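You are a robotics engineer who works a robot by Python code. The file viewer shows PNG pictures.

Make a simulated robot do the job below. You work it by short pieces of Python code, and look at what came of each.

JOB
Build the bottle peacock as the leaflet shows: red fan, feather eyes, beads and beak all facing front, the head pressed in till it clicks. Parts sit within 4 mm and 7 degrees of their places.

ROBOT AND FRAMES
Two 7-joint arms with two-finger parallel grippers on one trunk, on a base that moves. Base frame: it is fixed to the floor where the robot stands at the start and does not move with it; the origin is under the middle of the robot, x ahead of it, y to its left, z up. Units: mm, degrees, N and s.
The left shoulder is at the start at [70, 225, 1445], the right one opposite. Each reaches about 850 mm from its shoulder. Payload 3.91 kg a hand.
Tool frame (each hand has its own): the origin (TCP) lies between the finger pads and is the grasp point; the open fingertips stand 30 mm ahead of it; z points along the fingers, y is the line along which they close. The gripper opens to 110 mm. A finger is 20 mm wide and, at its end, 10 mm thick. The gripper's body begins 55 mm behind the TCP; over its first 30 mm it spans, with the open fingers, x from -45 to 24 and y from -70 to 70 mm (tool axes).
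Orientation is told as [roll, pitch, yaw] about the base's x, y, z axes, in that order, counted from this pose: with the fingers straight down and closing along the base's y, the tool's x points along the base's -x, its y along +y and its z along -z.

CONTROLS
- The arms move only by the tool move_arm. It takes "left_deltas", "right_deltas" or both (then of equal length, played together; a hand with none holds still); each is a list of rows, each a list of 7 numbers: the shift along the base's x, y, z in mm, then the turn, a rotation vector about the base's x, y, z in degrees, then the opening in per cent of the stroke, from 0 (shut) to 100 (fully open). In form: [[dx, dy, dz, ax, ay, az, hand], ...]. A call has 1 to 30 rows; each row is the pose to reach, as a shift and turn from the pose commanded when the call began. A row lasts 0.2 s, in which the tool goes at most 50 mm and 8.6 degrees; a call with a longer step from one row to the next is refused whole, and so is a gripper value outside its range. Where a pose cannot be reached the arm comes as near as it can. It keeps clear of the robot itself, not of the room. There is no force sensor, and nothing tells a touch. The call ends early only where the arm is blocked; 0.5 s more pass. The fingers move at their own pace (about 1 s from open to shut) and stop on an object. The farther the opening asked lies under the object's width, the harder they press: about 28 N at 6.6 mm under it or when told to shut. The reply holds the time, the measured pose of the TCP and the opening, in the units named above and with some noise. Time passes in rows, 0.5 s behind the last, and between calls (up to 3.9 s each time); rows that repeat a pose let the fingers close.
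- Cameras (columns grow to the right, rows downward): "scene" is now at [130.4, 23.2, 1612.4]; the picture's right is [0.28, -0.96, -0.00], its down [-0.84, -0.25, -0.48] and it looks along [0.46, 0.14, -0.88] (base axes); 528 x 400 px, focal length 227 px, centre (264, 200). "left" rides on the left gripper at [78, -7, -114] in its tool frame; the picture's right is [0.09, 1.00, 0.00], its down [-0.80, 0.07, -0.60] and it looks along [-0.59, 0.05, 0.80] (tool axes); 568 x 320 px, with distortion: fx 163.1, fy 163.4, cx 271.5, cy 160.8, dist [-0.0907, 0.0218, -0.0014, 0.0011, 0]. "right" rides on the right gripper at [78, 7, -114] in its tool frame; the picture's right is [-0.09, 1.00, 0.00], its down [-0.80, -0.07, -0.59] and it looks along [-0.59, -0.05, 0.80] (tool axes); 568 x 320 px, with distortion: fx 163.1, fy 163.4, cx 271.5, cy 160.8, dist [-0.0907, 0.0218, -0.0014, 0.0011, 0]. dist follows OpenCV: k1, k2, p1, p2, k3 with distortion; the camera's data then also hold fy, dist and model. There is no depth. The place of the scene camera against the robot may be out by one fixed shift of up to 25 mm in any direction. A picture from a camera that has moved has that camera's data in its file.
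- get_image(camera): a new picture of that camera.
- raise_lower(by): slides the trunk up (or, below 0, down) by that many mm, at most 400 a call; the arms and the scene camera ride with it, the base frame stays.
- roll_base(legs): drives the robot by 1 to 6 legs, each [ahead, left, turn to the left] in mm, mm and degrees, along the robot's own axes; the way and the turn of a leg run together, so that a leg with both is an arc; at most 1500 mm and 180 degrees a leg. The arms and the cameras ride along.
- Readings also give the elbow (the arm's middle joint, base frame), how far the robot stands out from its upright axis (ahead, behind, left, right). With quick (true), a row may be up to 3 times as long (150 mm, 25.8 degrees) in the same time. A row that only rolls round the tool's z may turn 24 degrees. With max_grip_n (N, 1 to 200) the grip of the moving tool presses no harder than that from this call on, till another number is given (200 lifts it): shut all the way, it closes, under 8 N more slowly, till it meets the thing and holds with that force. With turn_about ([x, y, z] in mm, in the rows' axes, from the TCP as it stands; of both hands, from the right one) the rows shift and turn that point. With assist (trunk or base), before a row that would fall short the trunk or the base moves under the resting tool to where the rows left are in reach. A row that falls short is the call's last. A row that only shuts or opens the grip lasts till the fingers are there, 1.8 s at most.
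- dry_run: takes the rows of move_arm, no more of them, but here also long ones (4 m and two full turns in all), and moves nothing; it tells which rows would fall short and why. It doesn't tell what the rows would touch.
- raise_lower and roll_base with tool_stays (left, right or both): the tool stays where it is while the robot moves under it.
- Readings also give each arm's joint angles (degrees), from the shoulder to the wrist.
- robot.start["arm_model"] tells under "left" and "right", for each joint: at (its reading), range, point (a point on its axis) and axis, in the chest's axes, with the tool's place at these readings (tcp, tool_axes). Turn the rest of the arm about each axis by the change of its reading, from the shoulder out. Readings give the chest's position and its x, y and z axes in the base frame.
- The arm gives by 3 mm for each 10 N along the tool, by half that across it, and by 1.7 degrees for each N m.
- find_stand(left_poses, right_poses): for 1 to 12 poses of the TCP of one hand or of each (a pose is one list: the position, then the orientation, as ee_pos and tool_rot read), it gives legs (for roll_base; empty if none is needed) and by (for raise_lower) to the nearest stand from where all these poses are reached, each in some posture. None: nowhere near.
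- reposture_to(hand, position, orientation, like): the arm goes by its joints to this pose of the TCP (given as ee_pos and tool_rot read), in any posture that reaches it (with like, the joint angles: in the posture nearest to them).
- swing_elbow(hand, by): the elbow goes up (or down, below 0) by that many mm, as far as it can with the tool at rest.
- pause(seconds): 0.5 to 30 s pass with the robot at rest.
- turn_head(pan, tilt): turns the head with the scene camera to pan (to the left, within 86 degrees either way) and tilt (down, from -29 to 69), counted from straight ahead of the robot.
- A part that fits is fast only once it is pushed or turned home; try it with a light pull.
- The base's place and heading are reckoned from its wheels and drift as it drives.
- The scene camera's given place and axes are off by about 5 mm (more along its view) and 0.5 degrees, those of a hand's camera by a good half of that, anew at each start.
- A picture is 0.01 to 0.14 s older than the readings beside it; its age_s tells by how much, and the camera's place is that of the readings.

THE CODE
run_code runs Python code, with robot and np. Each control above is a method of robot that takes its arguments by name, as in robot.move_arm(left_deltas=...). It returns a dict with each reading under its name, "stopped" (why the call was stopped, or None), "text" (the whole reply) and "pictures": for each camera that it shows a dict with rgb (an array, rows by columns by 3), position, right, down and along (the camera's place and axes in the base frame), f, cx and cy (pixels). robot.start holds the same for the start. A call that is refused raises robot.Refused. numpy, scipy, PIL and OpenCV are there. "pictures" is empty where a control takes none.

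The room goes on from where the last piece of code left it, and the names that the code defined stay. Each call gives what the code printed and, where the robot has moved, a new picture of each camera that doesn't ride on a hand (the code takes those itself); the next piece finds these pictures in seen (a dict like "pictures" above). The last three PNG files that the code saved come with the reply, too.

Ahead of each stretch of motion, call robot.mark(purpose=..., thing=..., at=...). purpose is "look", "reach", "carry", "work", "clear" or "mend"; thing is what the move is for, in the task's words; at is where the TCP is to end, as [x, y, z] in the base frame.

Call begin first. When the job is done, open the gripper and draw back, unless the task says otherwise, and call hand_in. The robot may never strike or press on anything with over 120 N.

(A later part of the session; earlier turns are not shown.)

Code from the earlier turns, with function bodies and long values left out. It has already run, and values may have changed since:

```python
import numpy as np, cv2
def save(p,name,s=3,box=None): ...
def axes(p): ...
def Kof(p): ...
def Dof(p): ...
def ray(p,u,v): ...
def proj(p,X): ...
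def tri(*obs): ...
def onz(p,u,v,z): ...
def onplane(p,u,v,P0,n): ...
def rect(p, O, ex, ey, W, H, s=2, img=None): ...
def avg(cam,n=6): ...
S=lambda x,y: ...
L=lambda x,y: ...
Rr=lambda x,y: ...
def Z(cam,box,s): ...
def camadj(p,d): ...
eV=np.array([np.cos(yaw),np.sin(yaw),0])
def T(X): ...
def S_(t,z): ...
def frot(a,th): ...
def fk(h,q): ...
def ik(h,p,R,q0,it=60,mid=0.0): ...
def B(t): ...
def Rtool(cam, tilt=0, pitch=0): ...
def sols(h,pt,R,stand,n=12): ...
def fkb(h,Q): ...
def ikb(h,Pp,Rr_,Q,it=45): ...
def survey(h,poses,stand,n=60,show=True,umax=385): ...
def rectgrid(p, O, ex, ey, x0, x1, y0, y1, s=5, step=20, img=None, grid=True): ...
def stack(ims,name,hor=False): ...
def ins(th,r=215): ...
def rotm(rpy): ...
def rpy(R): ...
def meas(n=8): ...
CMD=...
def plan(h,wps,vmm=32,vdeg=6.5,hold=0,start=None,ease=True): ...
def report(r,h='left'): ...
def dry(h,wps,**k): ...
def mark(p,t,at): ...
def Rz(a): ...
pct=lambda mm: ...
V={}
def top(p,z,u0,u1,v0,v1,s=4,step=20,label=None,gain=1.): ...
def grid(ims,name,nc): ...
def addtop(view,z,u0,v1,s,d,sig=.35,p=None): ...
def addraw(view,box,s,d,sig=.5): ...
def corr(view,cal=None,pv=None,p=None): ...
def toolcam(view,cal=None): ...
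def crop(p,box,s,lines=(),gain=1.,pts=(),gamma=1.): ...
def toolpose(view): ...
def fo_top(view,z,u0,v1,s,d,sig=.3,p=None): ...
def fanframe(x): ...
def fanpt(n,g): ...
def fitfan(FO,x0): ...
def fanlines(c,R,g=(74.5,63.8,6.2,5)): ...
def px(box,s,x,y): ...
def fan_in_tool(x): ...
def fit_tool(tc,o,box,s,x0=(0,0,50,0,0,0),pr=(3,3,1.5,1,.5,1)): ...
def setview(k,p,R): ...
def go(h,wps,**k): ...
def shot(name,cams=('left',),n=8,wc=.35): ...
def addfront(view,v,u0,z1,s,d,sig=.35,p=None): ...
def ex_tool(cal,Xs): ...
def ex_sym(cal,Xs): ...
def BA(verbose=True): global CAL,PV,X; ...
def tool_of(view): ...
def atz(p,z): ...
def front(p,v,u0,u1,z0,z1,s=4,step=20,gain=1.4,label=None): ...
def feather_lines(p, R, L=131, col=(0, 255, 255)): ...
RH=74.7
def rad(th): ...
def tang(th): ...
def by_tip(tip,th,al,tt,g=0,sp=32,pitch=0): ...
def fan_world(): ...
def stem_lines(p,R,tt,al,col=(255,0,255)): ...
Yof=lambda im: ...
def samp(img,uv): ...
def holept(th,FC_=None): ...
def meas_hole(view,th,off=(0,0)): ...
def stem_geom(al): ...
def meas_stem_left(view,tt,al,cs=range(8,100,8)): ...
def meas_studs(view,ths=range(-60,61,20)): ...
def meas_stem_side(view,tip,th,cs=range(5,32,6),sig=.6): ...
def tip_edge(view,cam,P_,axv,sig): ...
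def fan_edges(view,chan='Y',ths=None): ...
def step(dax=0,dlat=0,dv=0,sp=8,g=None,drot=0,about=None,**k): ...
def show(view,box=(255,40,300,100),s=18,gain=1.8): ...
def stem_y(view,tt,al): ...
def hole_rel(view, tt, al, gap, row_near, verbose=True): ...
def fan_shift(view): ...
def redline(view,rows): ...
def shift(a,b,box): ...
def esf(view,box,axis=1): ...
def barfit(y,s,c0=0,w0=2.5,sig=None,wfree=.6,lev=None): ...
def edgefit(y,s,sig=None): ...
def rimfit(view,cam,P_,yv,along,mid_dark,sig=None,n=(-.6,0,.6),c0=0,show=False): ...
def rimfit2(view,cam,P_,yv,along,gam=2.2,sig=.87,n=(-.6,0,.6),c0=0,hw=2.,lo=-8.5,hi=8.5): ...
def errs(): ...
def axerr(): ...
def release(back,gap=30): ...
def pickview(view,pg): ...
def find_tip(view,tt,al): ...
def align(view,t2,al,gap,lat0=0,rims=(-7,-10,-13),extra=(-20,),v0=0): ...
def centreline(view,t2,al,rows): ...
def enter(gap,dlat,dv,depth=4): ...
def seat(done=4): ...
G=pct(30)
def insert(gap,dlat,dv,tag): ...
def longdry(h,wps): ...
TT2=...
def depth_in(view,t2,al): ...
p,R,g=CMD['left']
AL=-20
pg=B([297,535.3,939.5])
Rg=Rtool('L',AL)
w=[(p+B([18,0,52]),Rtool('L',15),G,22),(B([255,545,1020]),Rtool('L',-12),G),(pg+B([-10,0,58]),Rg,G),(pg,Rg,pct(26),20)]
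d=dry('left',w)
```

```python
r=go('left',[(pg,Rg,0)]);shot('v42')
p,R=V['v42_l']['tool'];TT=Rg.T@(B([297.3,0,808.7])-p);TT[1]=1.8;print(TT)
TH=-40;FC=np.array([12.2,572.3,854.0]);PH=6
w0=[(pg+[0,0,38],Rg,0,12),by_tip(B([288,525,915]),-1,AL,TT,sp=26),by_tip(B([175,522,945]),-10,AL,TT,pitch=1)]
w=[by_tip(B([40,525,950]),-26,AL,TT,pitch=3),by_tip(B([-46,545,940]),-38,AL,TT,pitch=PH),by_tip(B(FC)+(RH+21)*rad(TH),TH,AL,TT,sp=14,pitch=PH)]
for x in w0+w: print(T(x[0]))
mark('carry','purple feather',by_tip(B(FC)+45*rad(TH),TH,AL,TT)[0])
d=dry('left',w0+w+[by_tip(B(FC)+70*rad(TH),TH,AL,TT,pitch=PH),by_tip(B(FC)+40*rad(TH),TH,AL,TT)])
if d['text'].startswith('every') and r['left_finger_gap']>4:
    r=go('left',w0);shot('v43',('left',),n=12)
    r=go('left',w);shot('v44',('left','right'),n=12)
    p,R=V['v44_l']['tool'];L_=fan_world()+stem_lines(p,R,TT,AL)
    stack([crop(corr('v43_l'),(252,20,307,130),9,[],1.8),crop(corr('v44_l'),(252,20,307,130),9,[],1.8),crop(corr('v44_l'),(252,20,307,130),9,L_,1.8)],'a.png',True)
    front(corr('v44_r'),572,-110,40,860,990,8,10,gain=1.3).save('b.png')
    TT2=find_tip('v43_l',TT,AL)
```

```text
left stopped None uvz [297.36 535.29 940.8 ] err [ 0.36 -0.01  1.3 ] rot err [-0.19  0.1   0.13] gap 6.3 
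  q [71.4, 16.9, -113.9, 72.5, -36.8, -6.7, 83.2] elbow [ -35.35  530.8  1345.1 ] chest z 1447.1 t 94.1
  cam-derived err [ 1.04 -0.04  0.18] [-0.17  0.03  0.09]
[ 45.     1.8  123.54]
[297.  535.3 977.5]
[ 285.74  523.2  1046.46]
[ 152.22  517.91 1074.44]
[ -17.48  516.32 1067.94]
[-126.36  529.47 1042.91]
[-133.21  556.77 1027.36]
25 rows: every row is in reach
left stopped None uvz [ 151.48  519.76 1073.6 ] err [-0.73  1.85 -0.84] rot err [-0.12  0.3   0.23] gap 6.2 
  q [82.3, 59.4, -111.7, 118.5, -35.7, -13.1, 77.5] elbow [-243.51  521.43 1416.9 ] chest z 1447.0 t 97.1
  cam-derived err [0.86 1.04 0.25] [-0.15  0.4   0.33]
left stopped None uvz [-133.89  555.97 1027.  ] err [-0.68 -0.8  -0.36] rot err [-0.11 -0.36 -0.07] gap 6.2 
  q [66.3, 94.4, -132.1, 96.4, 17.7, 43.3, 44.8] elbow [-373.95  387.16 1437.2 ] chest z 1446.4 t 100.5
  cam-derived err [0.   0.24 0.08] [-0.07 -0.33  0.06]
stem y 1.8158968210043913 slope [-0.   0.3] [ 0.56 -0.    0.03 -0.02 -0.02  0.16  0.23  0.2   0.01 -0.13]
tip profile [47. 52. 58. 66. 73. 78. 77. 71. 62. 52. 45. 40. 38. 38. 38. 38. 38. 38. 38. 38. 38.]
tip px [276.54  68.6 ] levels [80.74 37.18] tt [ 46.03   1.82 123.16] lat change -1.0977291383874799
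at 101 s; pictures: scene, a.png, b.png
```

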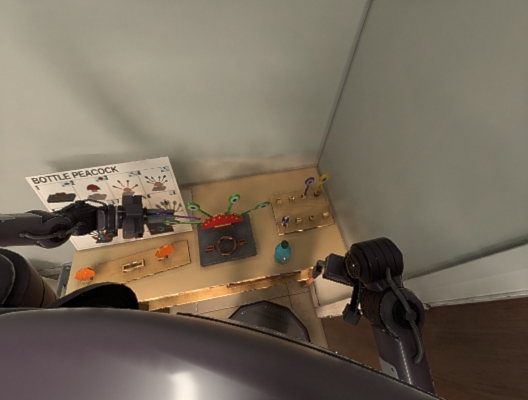

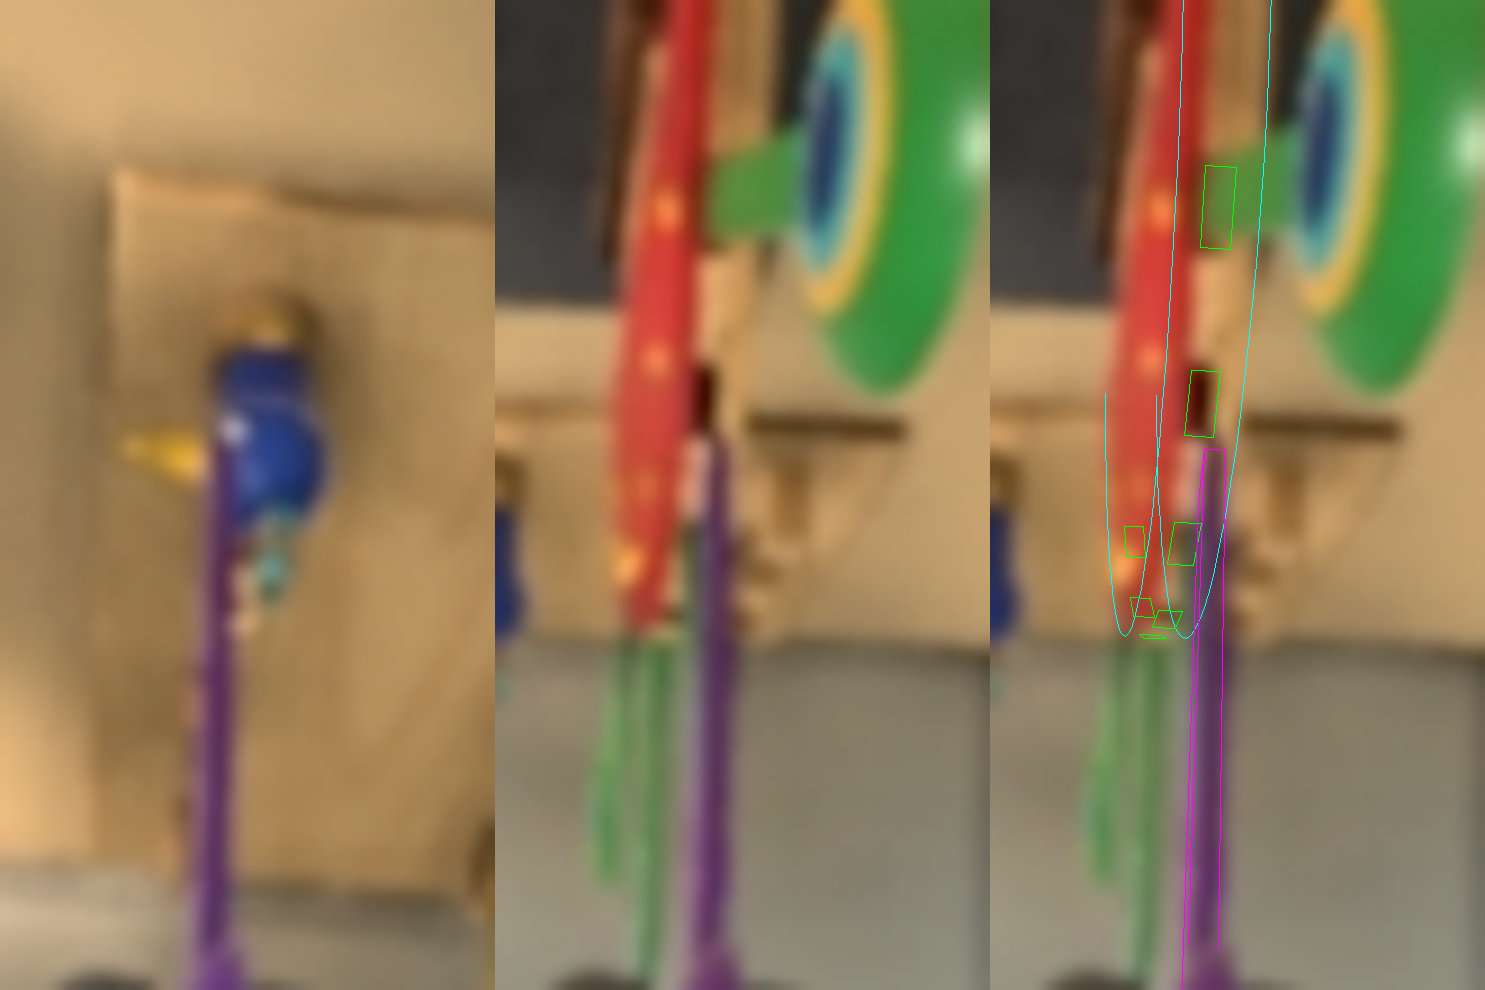

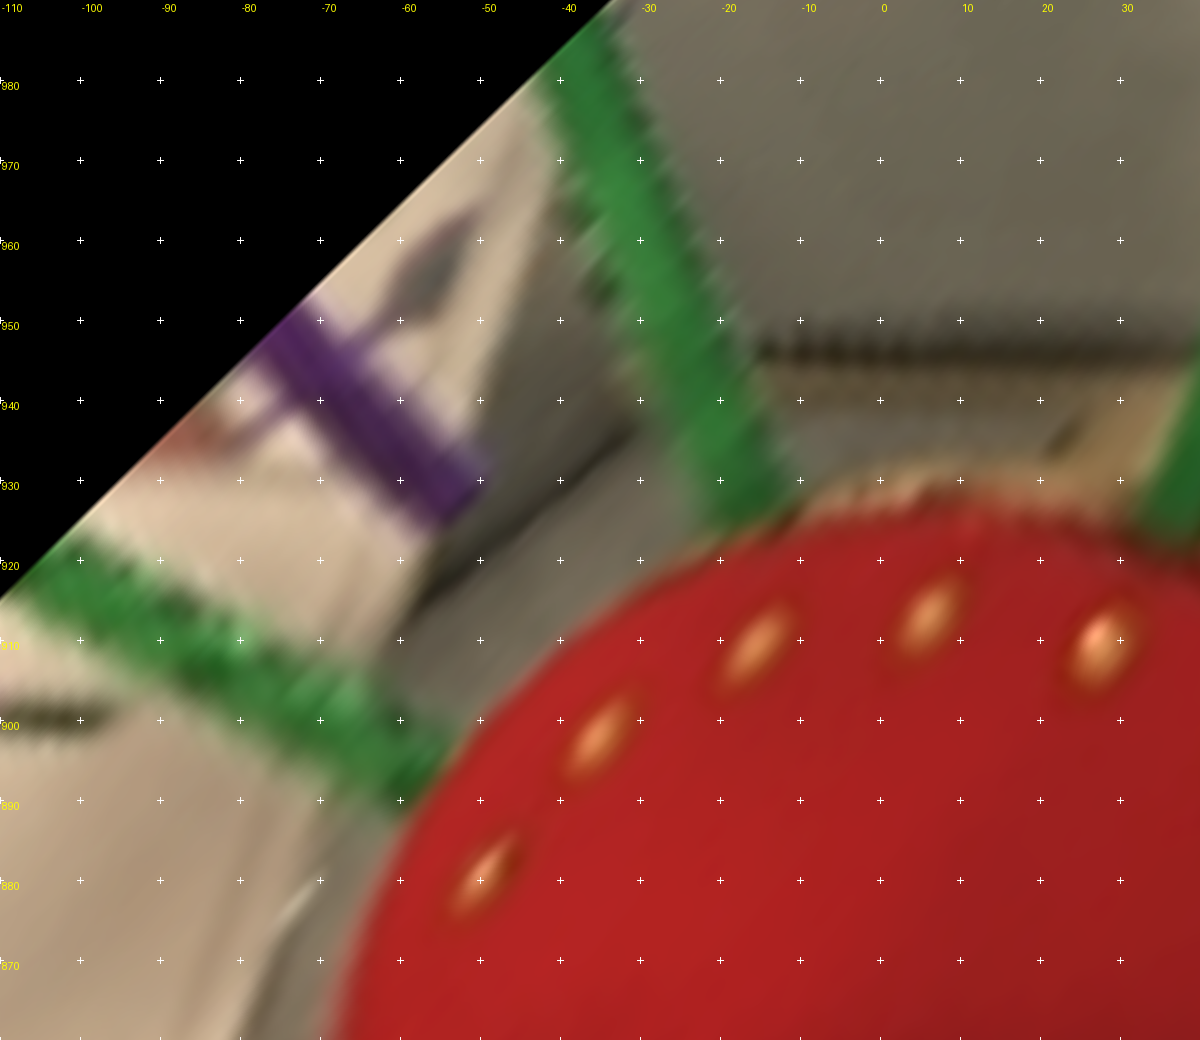

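```python
def align(view,t2,al,gap,lat0=0,rims=(-7,-10,-13),extra=(),v0=0):
    tc=toolcam(view);Rt=CMD['left'][1];ax,wd,y_=Rt.T@rad(TH),Rt.T@tang(TH),Rt.T@eV;H=t2-gap*ax+lat0*wd
    Y=Yof(V[view]['rgb'].astype(float));c=proj(tc,H-5.5*wd+v0*y_);a=proj(tc,H+v0*y_)-c;a/=np.linalg.norm(a)
    s=np.arange(-2.5,2.51,.25)
    for it in range(3):
        y=np.mean([samp(Y,c+k*np.array([1.,0])+s[:,None]*a) for k in(-.2,.2,.6)],0);e=edgefit(y,s);c=c+np.clip(e[0],-1.5,1.5)*a
    lat=(onplane(tc,*c,H,ax)+5.5*wd-t2)@wd;print('near edge',c,e[1:],'lat',lat)
    H=t2-gap*ax+lat*wd;vis=min(11,(gap*.5+1.5));hv=rimfit2(view,tc,H+(-5.5+vis/2)*wd,y_,wd,n=np.linspace(-1,1,3)*max(vis/2*.75-1.5,.3),c0=v0);print(' hole v',hv)
    out=[]
    for dth in tuple(rims)+tuple(extra):
        t=np.radians(dth);Hc=H-75*ax+75*(np.cos(t)*ax+np.sin(t)*wd);x=rimfit2(view,tc,Hc,y_,wd,n=(-1.5,-.5,.5,1.5),c0=v0);out.append(x[0]);print('  rim',dth,x)
    return lat,hv[0],np.array(out)
print(stem_y('v44_l',TT2,AL))
TT2[1]=1.75;p,R=V['v44_l']['tool'];gap=(p+R@TT2-B(FC))@rad(TH)-75;print('gap',gap)
lat,hv,rv=align('v44_l',TT2,AL,gap,0,v0=-.8)
s,y=centreline('v44_l',TT2,AL,range(56,76));print(s.astype(int),'\n',y.round().astype(int))
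dv=np.median([hv,hv,hv,*rv[:2]]);print('corr',lat+.75,dv)
if abs(lat)<3 and abs(dv)<2.5:
    r=step(-(gap-6),lat+.75,dv,sp=9);shot('v45',('left','right'),n=16)
    stack([show('v44_l',(255,40,300,100)),show('v45_l',(255,40,300,100))],'a.png',True)
    s,y=centreline('v45_l',TT2,AL,range(56,76));print(s.astype(int),'\n',y.round().astype(int))
    res=align('v45_l',TT2,AL,6,-.7)
    front(corr('v45_r'),572,-90,10,880,960,10,10,gain=1.4).save('b.png')
```

```text
(np.float64(2.118213291506814), np.float64(2.6469782065442846), array([ 0.45,  0.57,  0.4 ,  0.24,  0.26,  0.25,  0.3 , -0.05]))
gap 20.76722528674641
near edge [274.62  59.91] [88.17 18.69] lat 0.20198385573879643
 hole v [  0.3    1.34  67.31  51.64 -14.57  90.35  67.08]
  rim -7 [ 0.15  1.24 68.28 50.39 91.83 84.33 89.3 ]
  rim -10 [ 0.25  0.77 62.31 49.33 99.54 84.78 80.18]
  rim -13 [-0.    1.25 60.92 49.25 97.55 85.31 63.74]
[56 57 58 59 60 61 62 63 64 65 66 67 68 69 70 71 72 73 74 75] 
 [88 84 85 85 78 70 66 67 70 73 73 69 59 51 47 44 41 41 42 41]
corr 0.9519838557387964 0.29999999999998717
left stopped None uvz [-122.52  556.93 1016.7 ] err [ 0.48 -0.14  0.04] rot err [-0.11 -0.36 -0.07] gap 6.2 
  q [65.5, 91.5, -133.5, 95.6, 21.2, 41.3, 46.5] elbow [-370.42  397.93 1430.6 ] chest z 1446.4 t 101.5
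  cam-derived err [0.34 0.55 1.19] [ 0.01 -0.37  0.19]
[56 57 58 59 60 61 62 63 64 65 66 67 68 69 70 71 72 73 74 75] 
 [90 89 89 90 90 89 86 73 48 29 26 29 33 36 37 38 41 42 43 43]
near edge [276.4   63.74] [88.29 20.55] lat -1.7670324837430782
 hole v [ 0.15  1.68 97.83 43.16 -5.53 77.95 80.54]
  rim -7 [ 0.1   0.95 70.47 50.45 89.7  73.56 85.99]
  rim -10 [ 0.2   0.65 61.95 48.85 92.03 75.86 86.58]
  rim -13 [ 0.1   0.63 59.35 46.1  89.42 71.39 85.52]
at 102 s; pictures: scene, a.png, b.png
```

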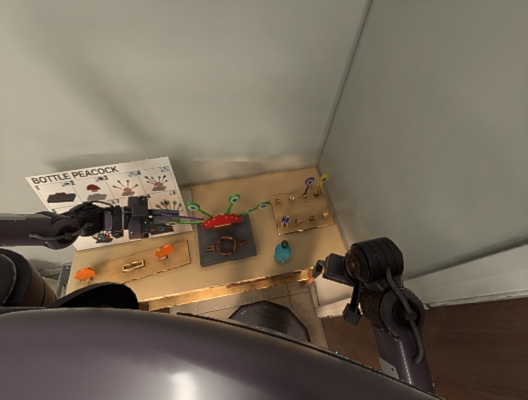

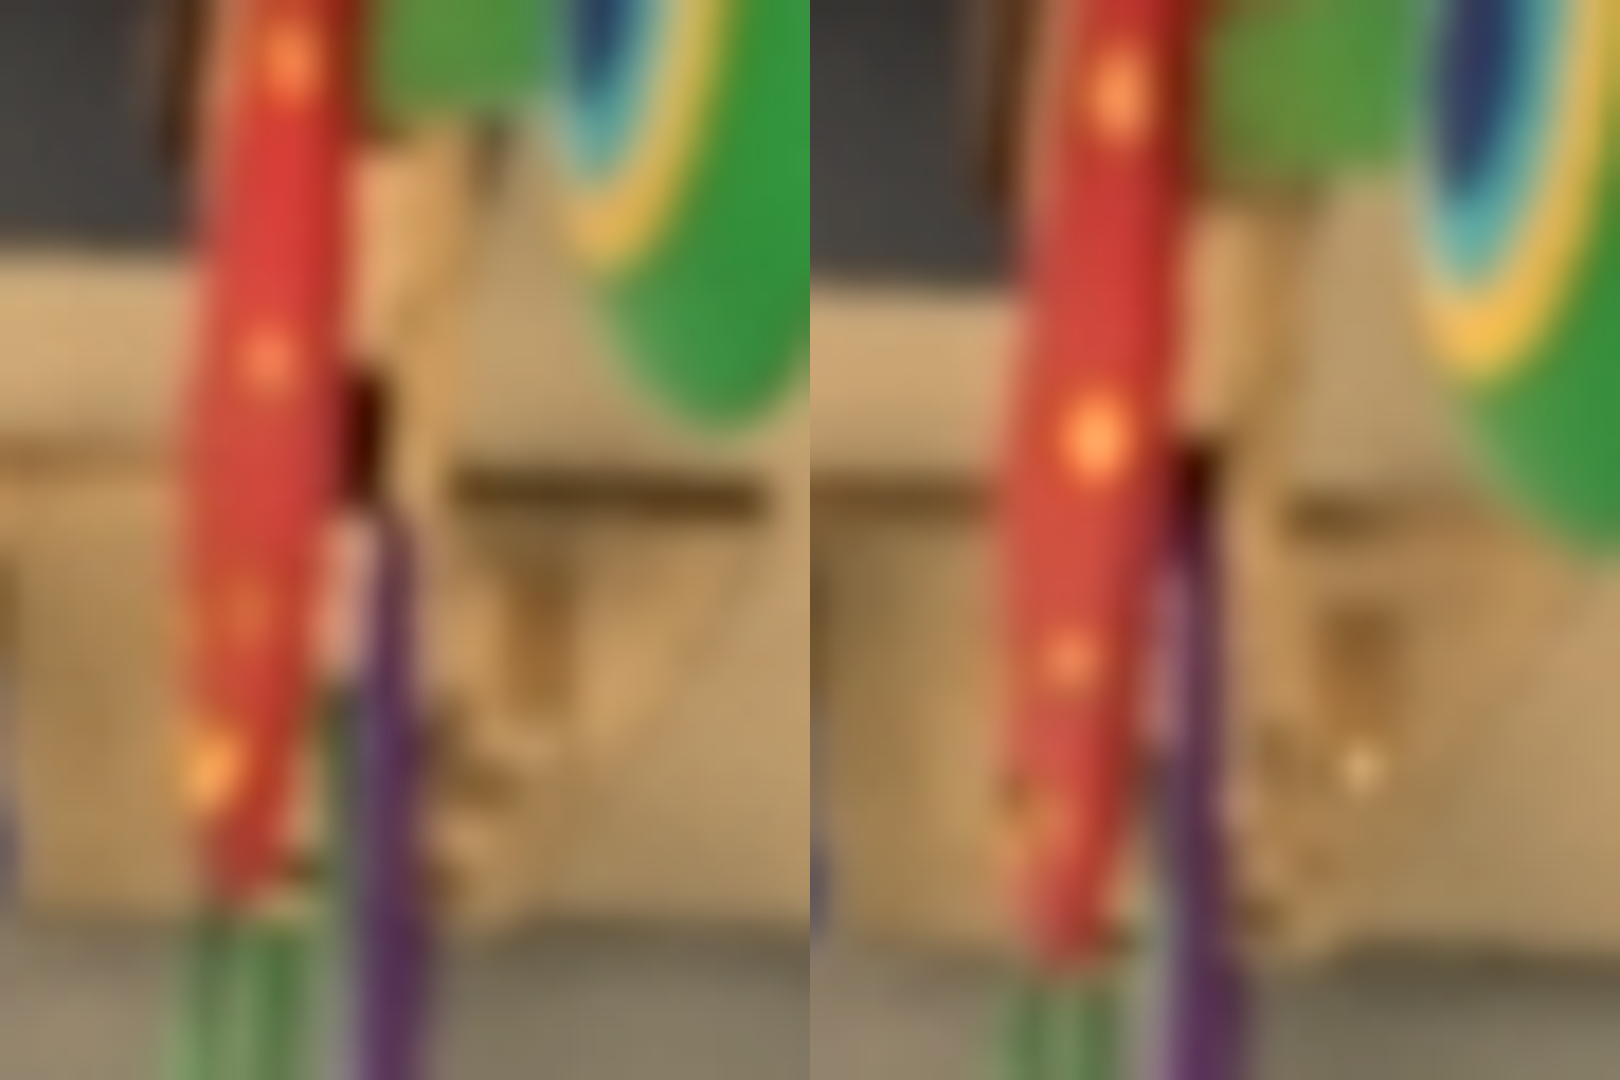

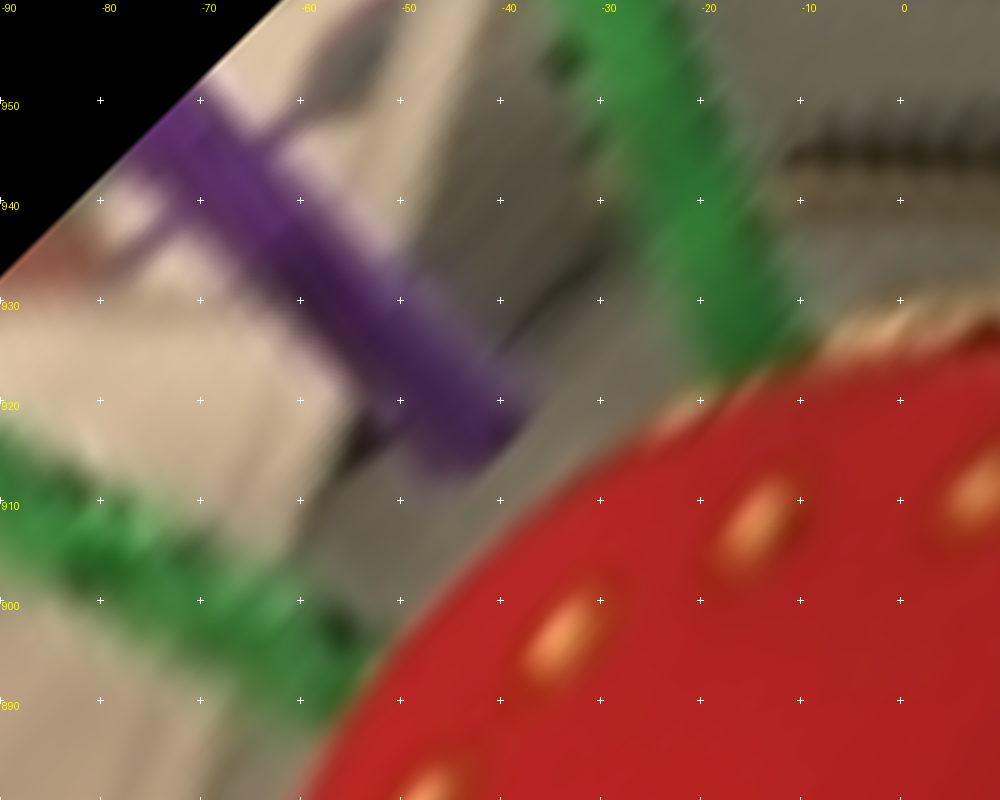

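```python
def insert_pitched(gap,dlat,dv,tag,ph=6):
    e=enter(gap,dlat,dv,4.5);shot(tag+'a',('left',),n=12,wc=0)
    s,y=centreline(tag+'a_l',TT2,AL,np.arange(-8,10)+round(proj(toolcam(tag+'a_l'),TT2)[1]));print(s.astype(int),'\n',y.round().astype(int))
    return e
def finish_pitched(done,tag,ph=6):
    p,R,g=CMD['left'];axs=R@stem_geom(AL)[0];tip=p+R@TT2;piv=tip+axs*done/2
    def pose(frac,adv):
        Q=frot(tang(TH),np.radians(-ph*frac));return (piv+Q@(p-piv)-adv*rad(TH),Q@R,0,5)
    r=go('left',[pose(.5,1.5),pose(1,5),pose(1,33.8-done)],ease=False);e=axerr();shot(tag,('left','right'),n=8,wc=0)
    p,R=V[tag+'_l']['tool'];print('tip radius',(p+R@TT2-B(FC))@rad(TH))
e=insert_pitched(7,-.5,.25,'v46')
stack([show('v45_l',(255,40,300,100)),show('v46a_l',(255,40,300,100))],'a.png',True)
```

```text
left stopped None uvz [-115.94  558.06 1008.6 ] err [0.04 0.74 1.08] rot err [-0.16 -0.35 -0.15] gap 6.2 
  q [64.2, 88.6, -134.3, 94.1, 24.7, 40.1, 48.4] elbow [-363.71  413.98 1423.4 ] chest z 1446.4 t 102.9
  axial err 0.9 lateral 0.8 v 0.7
  cam-derived err [0.09 0.67 1.39] [-0.09 -0.29  0.  ]
[64 65 66 67 68 69 70 71 72 73 74 75 76 77 78 79 80 81] 
 [85 85 85 81 68 45 29 29 33 35 37 37 39 39 39 39 37 36]
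at 103 s; pictures: scene, a.png
```

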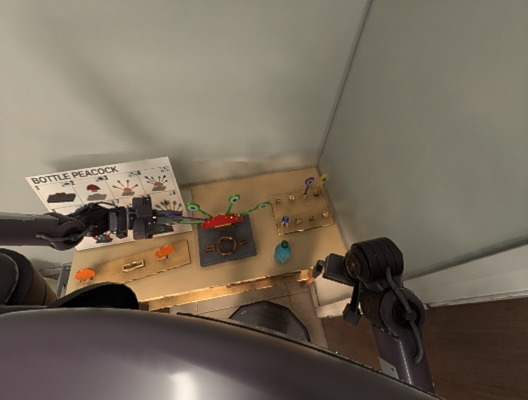

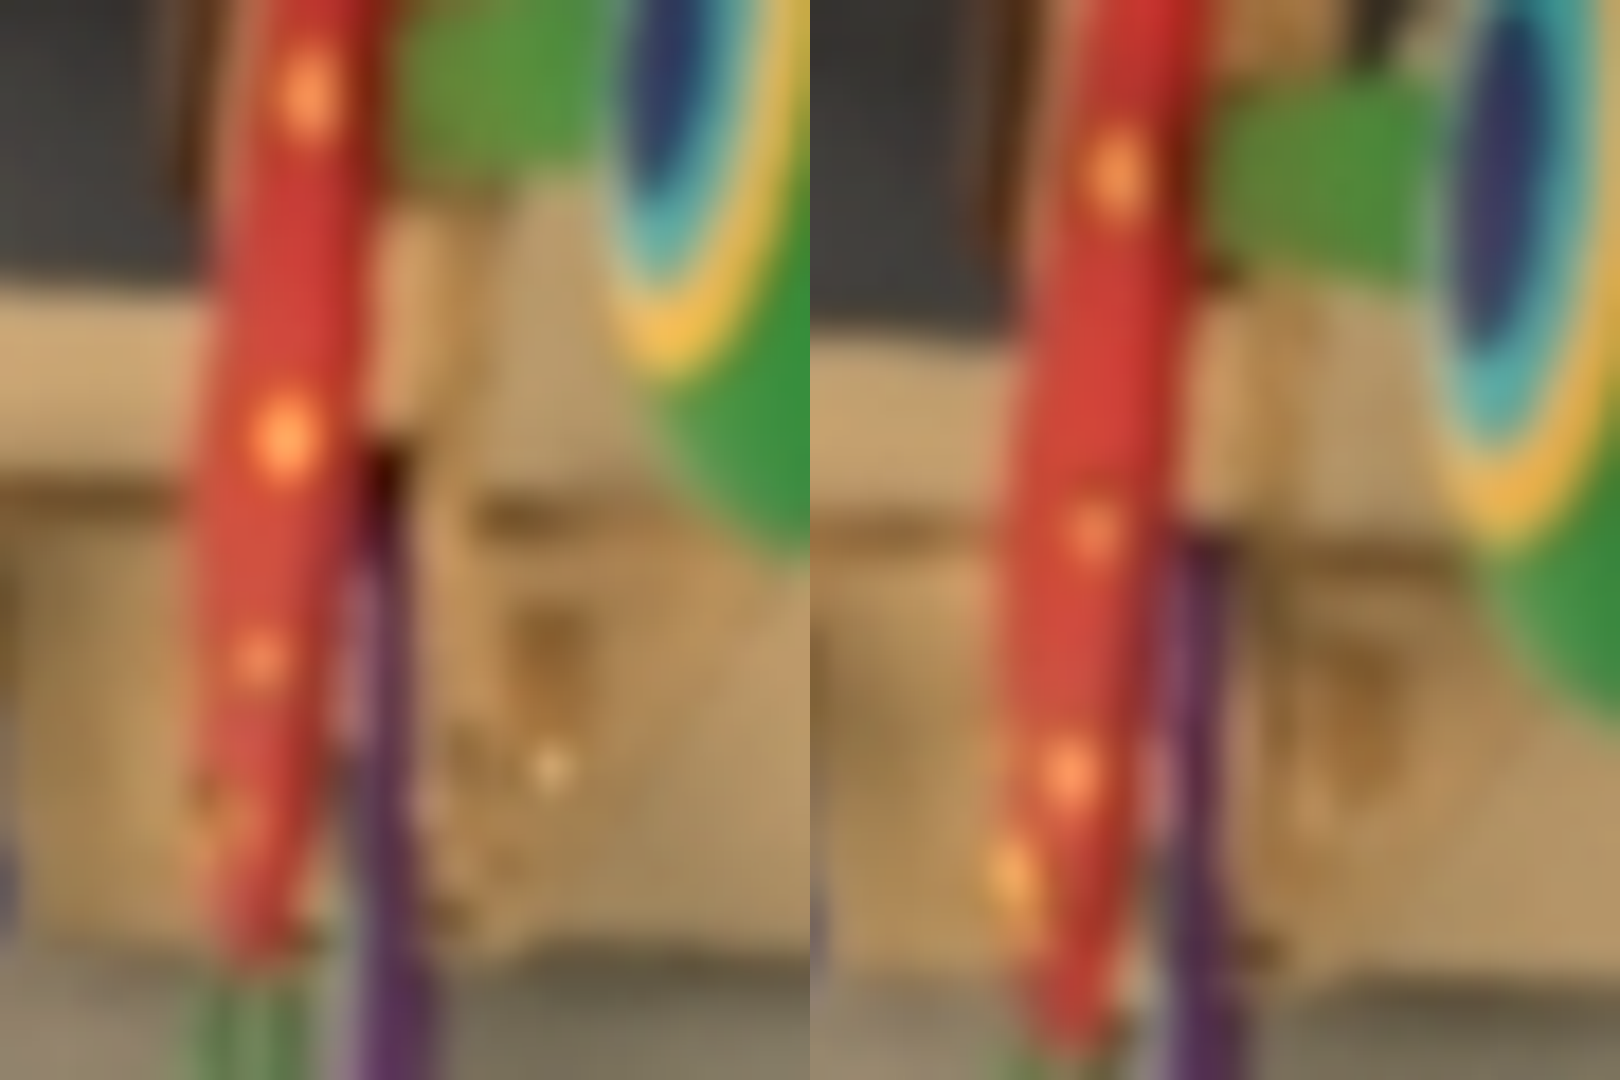

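```python
def finish_pitched(done,tag,ph=6):
    p,R,g=CMD['left'];axs=R@stem_geom(AL)[0];tip=p+R@TT2;piv=tip+axs*done/2
    def pose(frac,adv):
        Q=frot(tang(TH),np.radians(-ph*frac));return (piv+Q@(p-piv)-adv*rad(TH),Q@R,0,5.5)
    r=go('left',[pose(.5,1.5),pose(1,5),pose(1,33.8-done)],ease=False,vdeg=2);e=axerr();shot(tag,('left','right'),n=8,wc=0)
    p,R=V[tag+'_l']['tool'];print('tip radius',(p+R@TT2-B(FC))@rad(TH))
finish_pitched(4.5,'v47')
stack([show('v46a_l',(255,40,300,100)),show('v47_l',(255,40,300,100))],'a.png',True)
front(corr('v47_r'),572,-130,200,830,1080,4,20,gain=1.3).save('b.png')
```

```text
left stopped None uvz [-99.29 570.58 988.7 ] err [-1.57 -0.24  2.94] rot err [ 0.34 -0.5  -0.09] gap 6.2 
  q [53.9, 82.1, -122.0, 87.1, 21.3, 44.2, 51.8] elbow [-347.22  431.59 1403.8 ] chest z 1446.5 t 104.9
  axial err 3.4 lateral 1.0 v -0.3
  cam-derived err [-1.12 -0.51  4.09] [ 0.41 -0.39  0.06]
tip radius 43.515272603668606
at 105 s; pictures: scene, a.png, b.png
```

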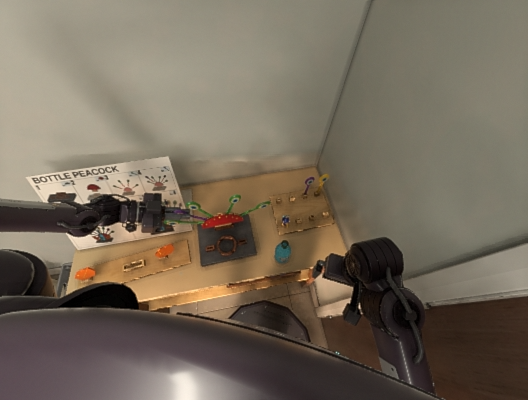

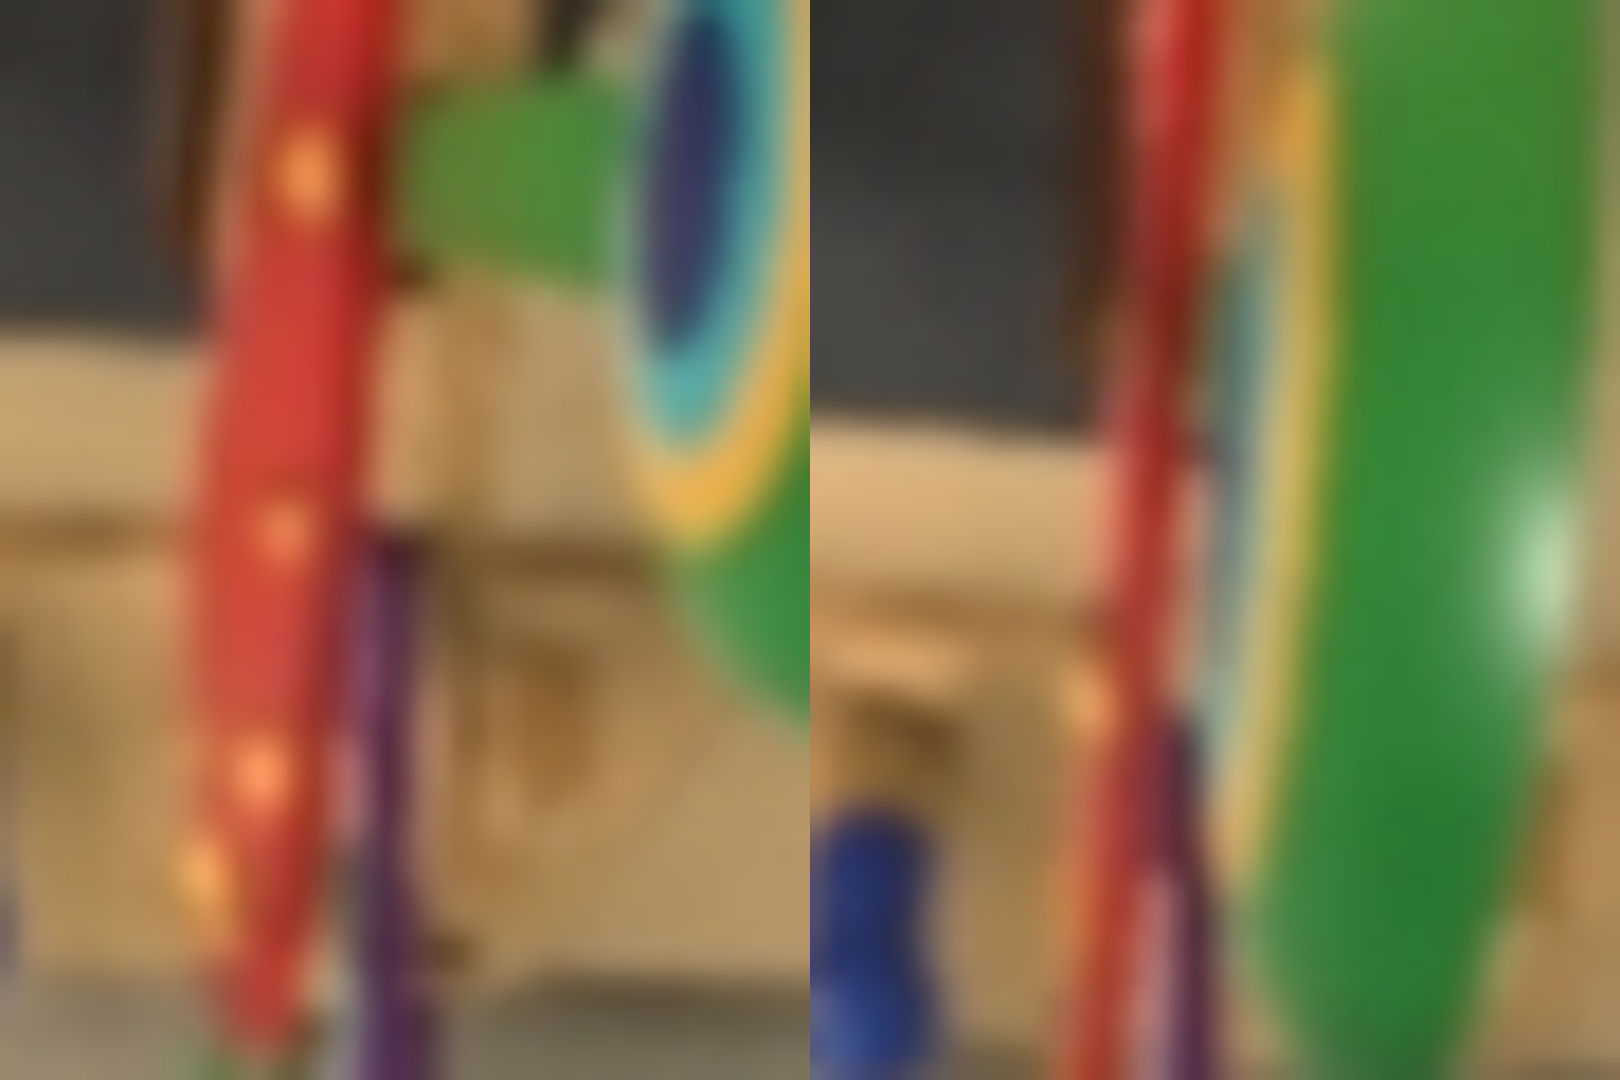

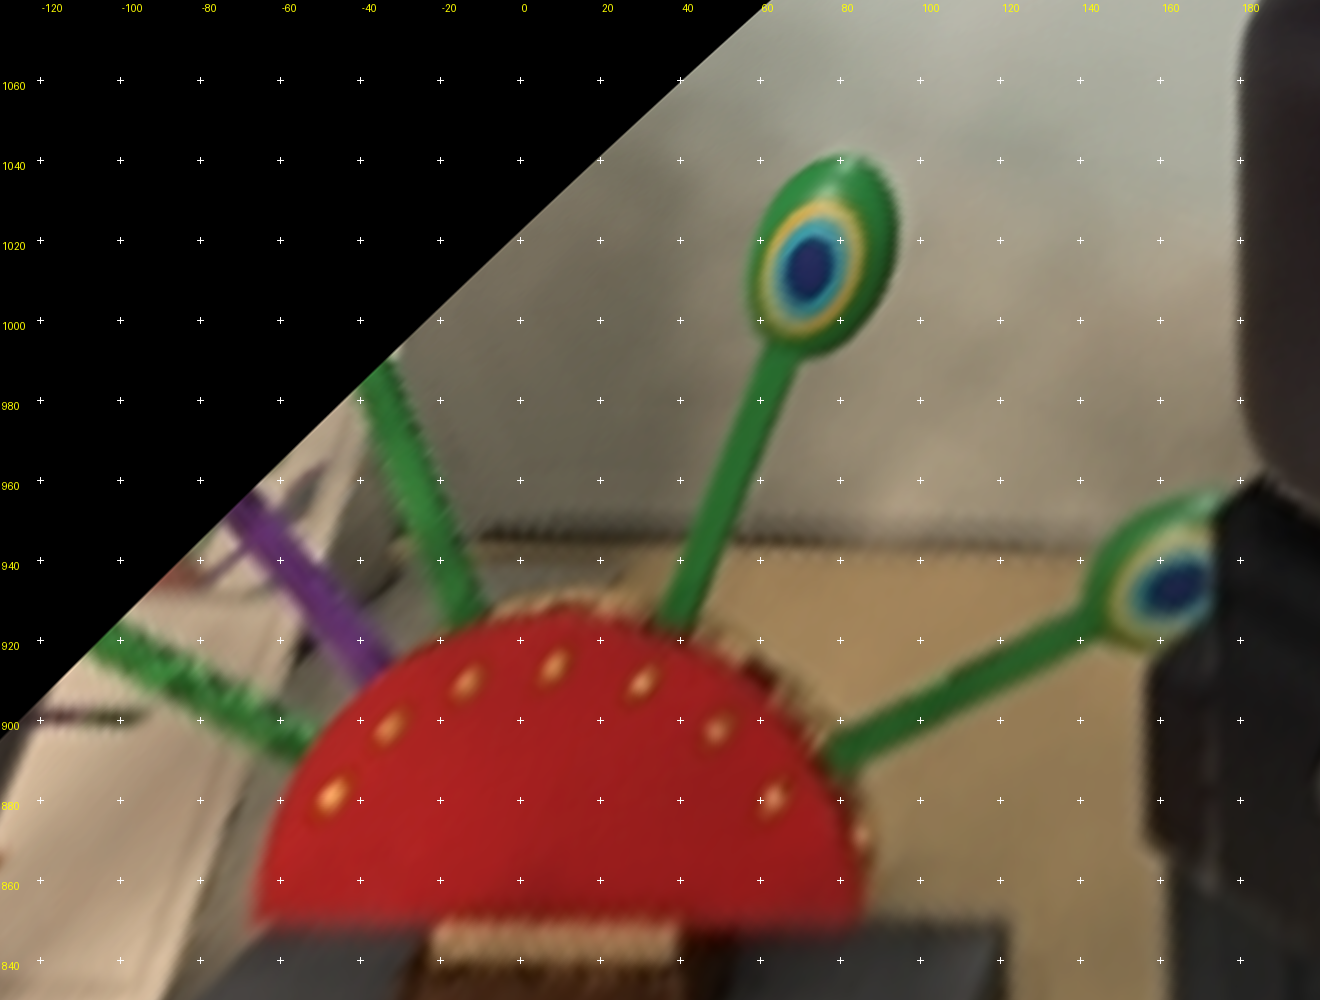

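```python
mark('clear','purple feather',CMD['left'][0]+B([-25,0,60]))
release(3)
p,R,g=CMD['left'];AL=-33;pg=B([350.7,635.2,940]);Rg=Rtool('L',AL)
w=[(p+B([-22,0,50]),Rtool('L',-58),G,22),(B([-70,572,1092]),Rtool('L',-50),G),(B([120,595,1090]),Rtool('L',-38),G),(B([300,632,1035]),Rg,G),(pg+B([-8,0,52]),Rg,G),(pg,Rg,pct(26),20)]
tt=Rg.T@(B([351.5,637,808.7])-pg)
print(longdry('left',w+[(pg+[0,0,38],Rg,0),by_tip(B([170,560,930]),25,AL,tt),by_tip(B(FC)+96*rad(40),40,AL,tt,pitch=6),by_tip(B(FC)+41*rad(40),40,AL,tt)]))
d=dry('left',w)
if d['text'].startswith('every'):
    mark('reach','purple feather',pg)
    r=go('left',w);shot('v48',('left','scene','right'));pickview('v48_l',B([352,636.8,939.5]))
```

```text
left stopped None uvz [-98.51 571.21 988.8 ] err [1.14 0.39 0.74] rot err [-0.1  -0.2  -0.07] gap 30.0 
  q [54.1, 82.2, -122.1, 87.3, 20.8, 44.3, 51.8] elbow [-344.28  433.02 1406.1 ] chest z 1446.5 t 105.8
every row is in reach
23 rows: every row is in reach
left stopped None uvz [350.98 635.03 940.9 ] err [ 0.28 -0.17  0.9 ] rot err [-0.08  0.2   0.15] gap 25.9 
  q [62.5, 9.8, -98.8, 41.3, -32.1, 8.3, 60.8] elbow [  -5.41  498.54 1306.2 ] chest z 1448.7 t 111.4
  cam-derived err [-0.58  0.49  0.73] [0.05 0.19 0.24]
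at 111 s; pictures: scene, a.png
```

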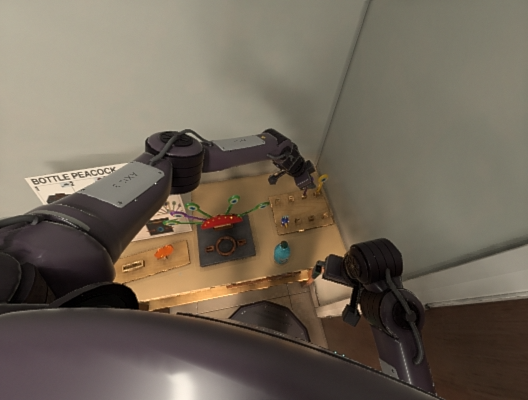

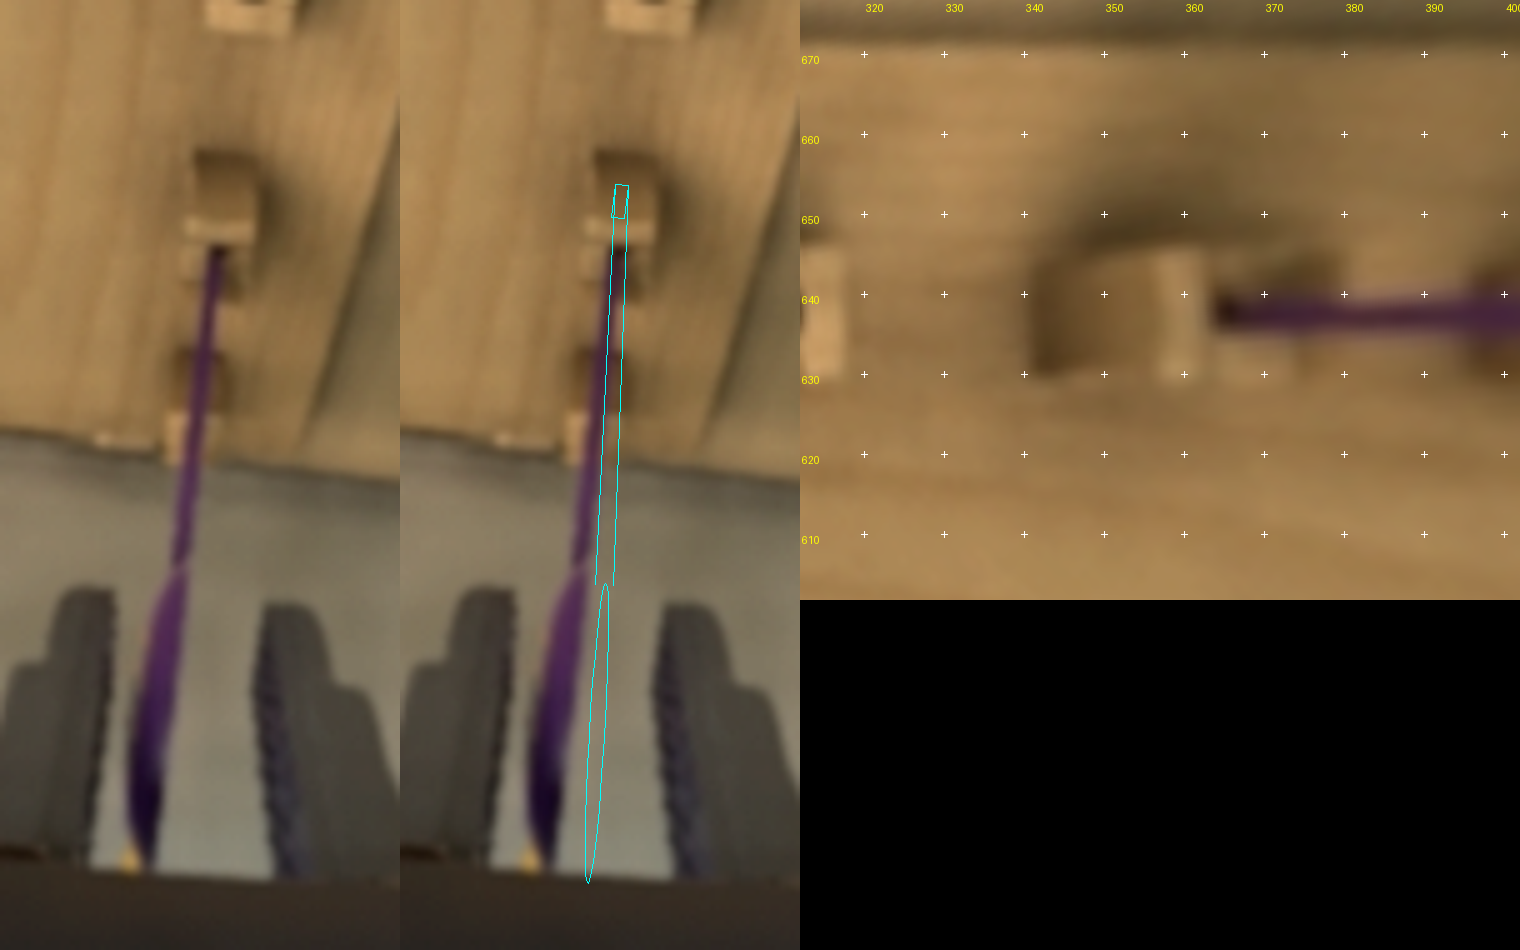

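```python
r=go('left',[(pg,Rg,0)]);shot('v49')
p,R=V['v49_l']['tool'];TT=Rg.T@(B([350.7,0,808.7])-p);TT[1]=1.9;print(TT)
TH=40;PH=6
w0=[(pg+[0,0,38],Rg,0,12),by_tip(B([332,630,882]),3,AL,TT,sp=24),by_tip(B([205,620,925]),20,AL,TT,pitch=1)]
w=[by_tip(B([100,602,948]),37,AL,TT,pitch=4),by_tip(B(FC)+(RH+21)*rad(TH),TH,AL,TT,sp=14,pitch=PH)]
for x in w0+w: print(T(x[0]))
mark('carry','purple feather',by_tip(B(FC)+45*rad(TH),TH,AL,TT)[0])
d=dry('left',w0+w+[by_tip(B(FC)+70*rad(TH),TH,AL,TT,pitch=PH),by_tip(B(FC)+40*rad(TH),TH,AL,TT)])
if d['text'].startswith('every') and r['left_finger_gap']>4:
    r=go('left',w0);shot('v50',('left',),n=12)
    r=go('left',w);shot('v51',('left','right'),n=12)
    p,R=V['v51_l']['tool'];L_=fan_world()+stem_lines(p,R,TT,AL)
    stack([crop(corr('v50_l'),(252,10,307,120),9,[],1.8),crop(corr('v51_l'),(252,10,307,120),9,[],1.8),crop(corr('v51_l'),(252,10,307,120),9,L_,1.8)],'a.png',True)
    front(corr('v51_r'),572,20,150,870,1000,8,10,gain=1.4).save('b.png')
    TT2=find_tip('v50_l',TT,AL)
```

```text
left stopped None uvz [350.49 635.15 940.7 ] err [-0.21 -0.05  0.7 ] rot err [-0.33 -0.3   0.08] gap 5.8 
  q [62.3, 10.0, -98.6, 41.2, -31.8, 8.8, 60.7] elbow [  -6.77  500.12 1303.2 ] chest z 1448.7 t 112.4
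  cam-derived err [ 0.38 -0.12 -0.62] [-0.27 -0.3   0.29]
[ 71.61   1.9  110.36]
[350.7 635.2 978. ]
[ 338.84  628.1  1013.38]
[ 249.93  615.8  1048.59]
[ 178.86  590.93 1052.73]
[ 157.65  556.66 1027.42]
17 rows: every row is in reach
left stopped None uvz [ 249.46  616.71 1049.  ] err [-0.48  0.9   0.41] rot err [-0.26 -0.2  -0.1 ] gap 5.8 
  q [79.2, 26.7, -100.2, 76.1, -59.9, -3.7, 76.9] elbow [ -76.98  548.17 1391.3 ] chest z 1448.3 t 115.3
  cam-derived err [0.39 0.05 0.86] [-0.15 -0.28 -0.07]
left stopped None uvz [ 158.05  556.15 1027.6 ] err [ 0.4  -0.51  0.18] rot err [ 0.06 -0.14  0.08] gap 5.8 
  q [83.4, 25.7, -111.1, 90.1, -73.1, -10.8, 90.9] elbow [ -71.59  550.73 1408.7 ] chest z 1448.0 t 117.4
  cam-derived err [ 0.04 -0.96 -0.66] [ 0.15 -0.12  0.16]
stem y 2.2654708660692098 slope [-0.01  0.82] [ 0.71  0.56  0.42  0.53  0.42 -0.03  0.31  0.09 -0.01  0.24]
tip profile [73. 73. 72. 71. 70. 69. 67. 65. 62. 59. 55. 51. 49. 48. 48. 48. 47. 47. 48. 48. 49.]
tip px [279.75  45.26] levels [68.8  47.57] tt [ 72.04   2.27 110.08] lat change -0.5139488791824748
at 117 s; pictures: scene, a.png, b.png
```

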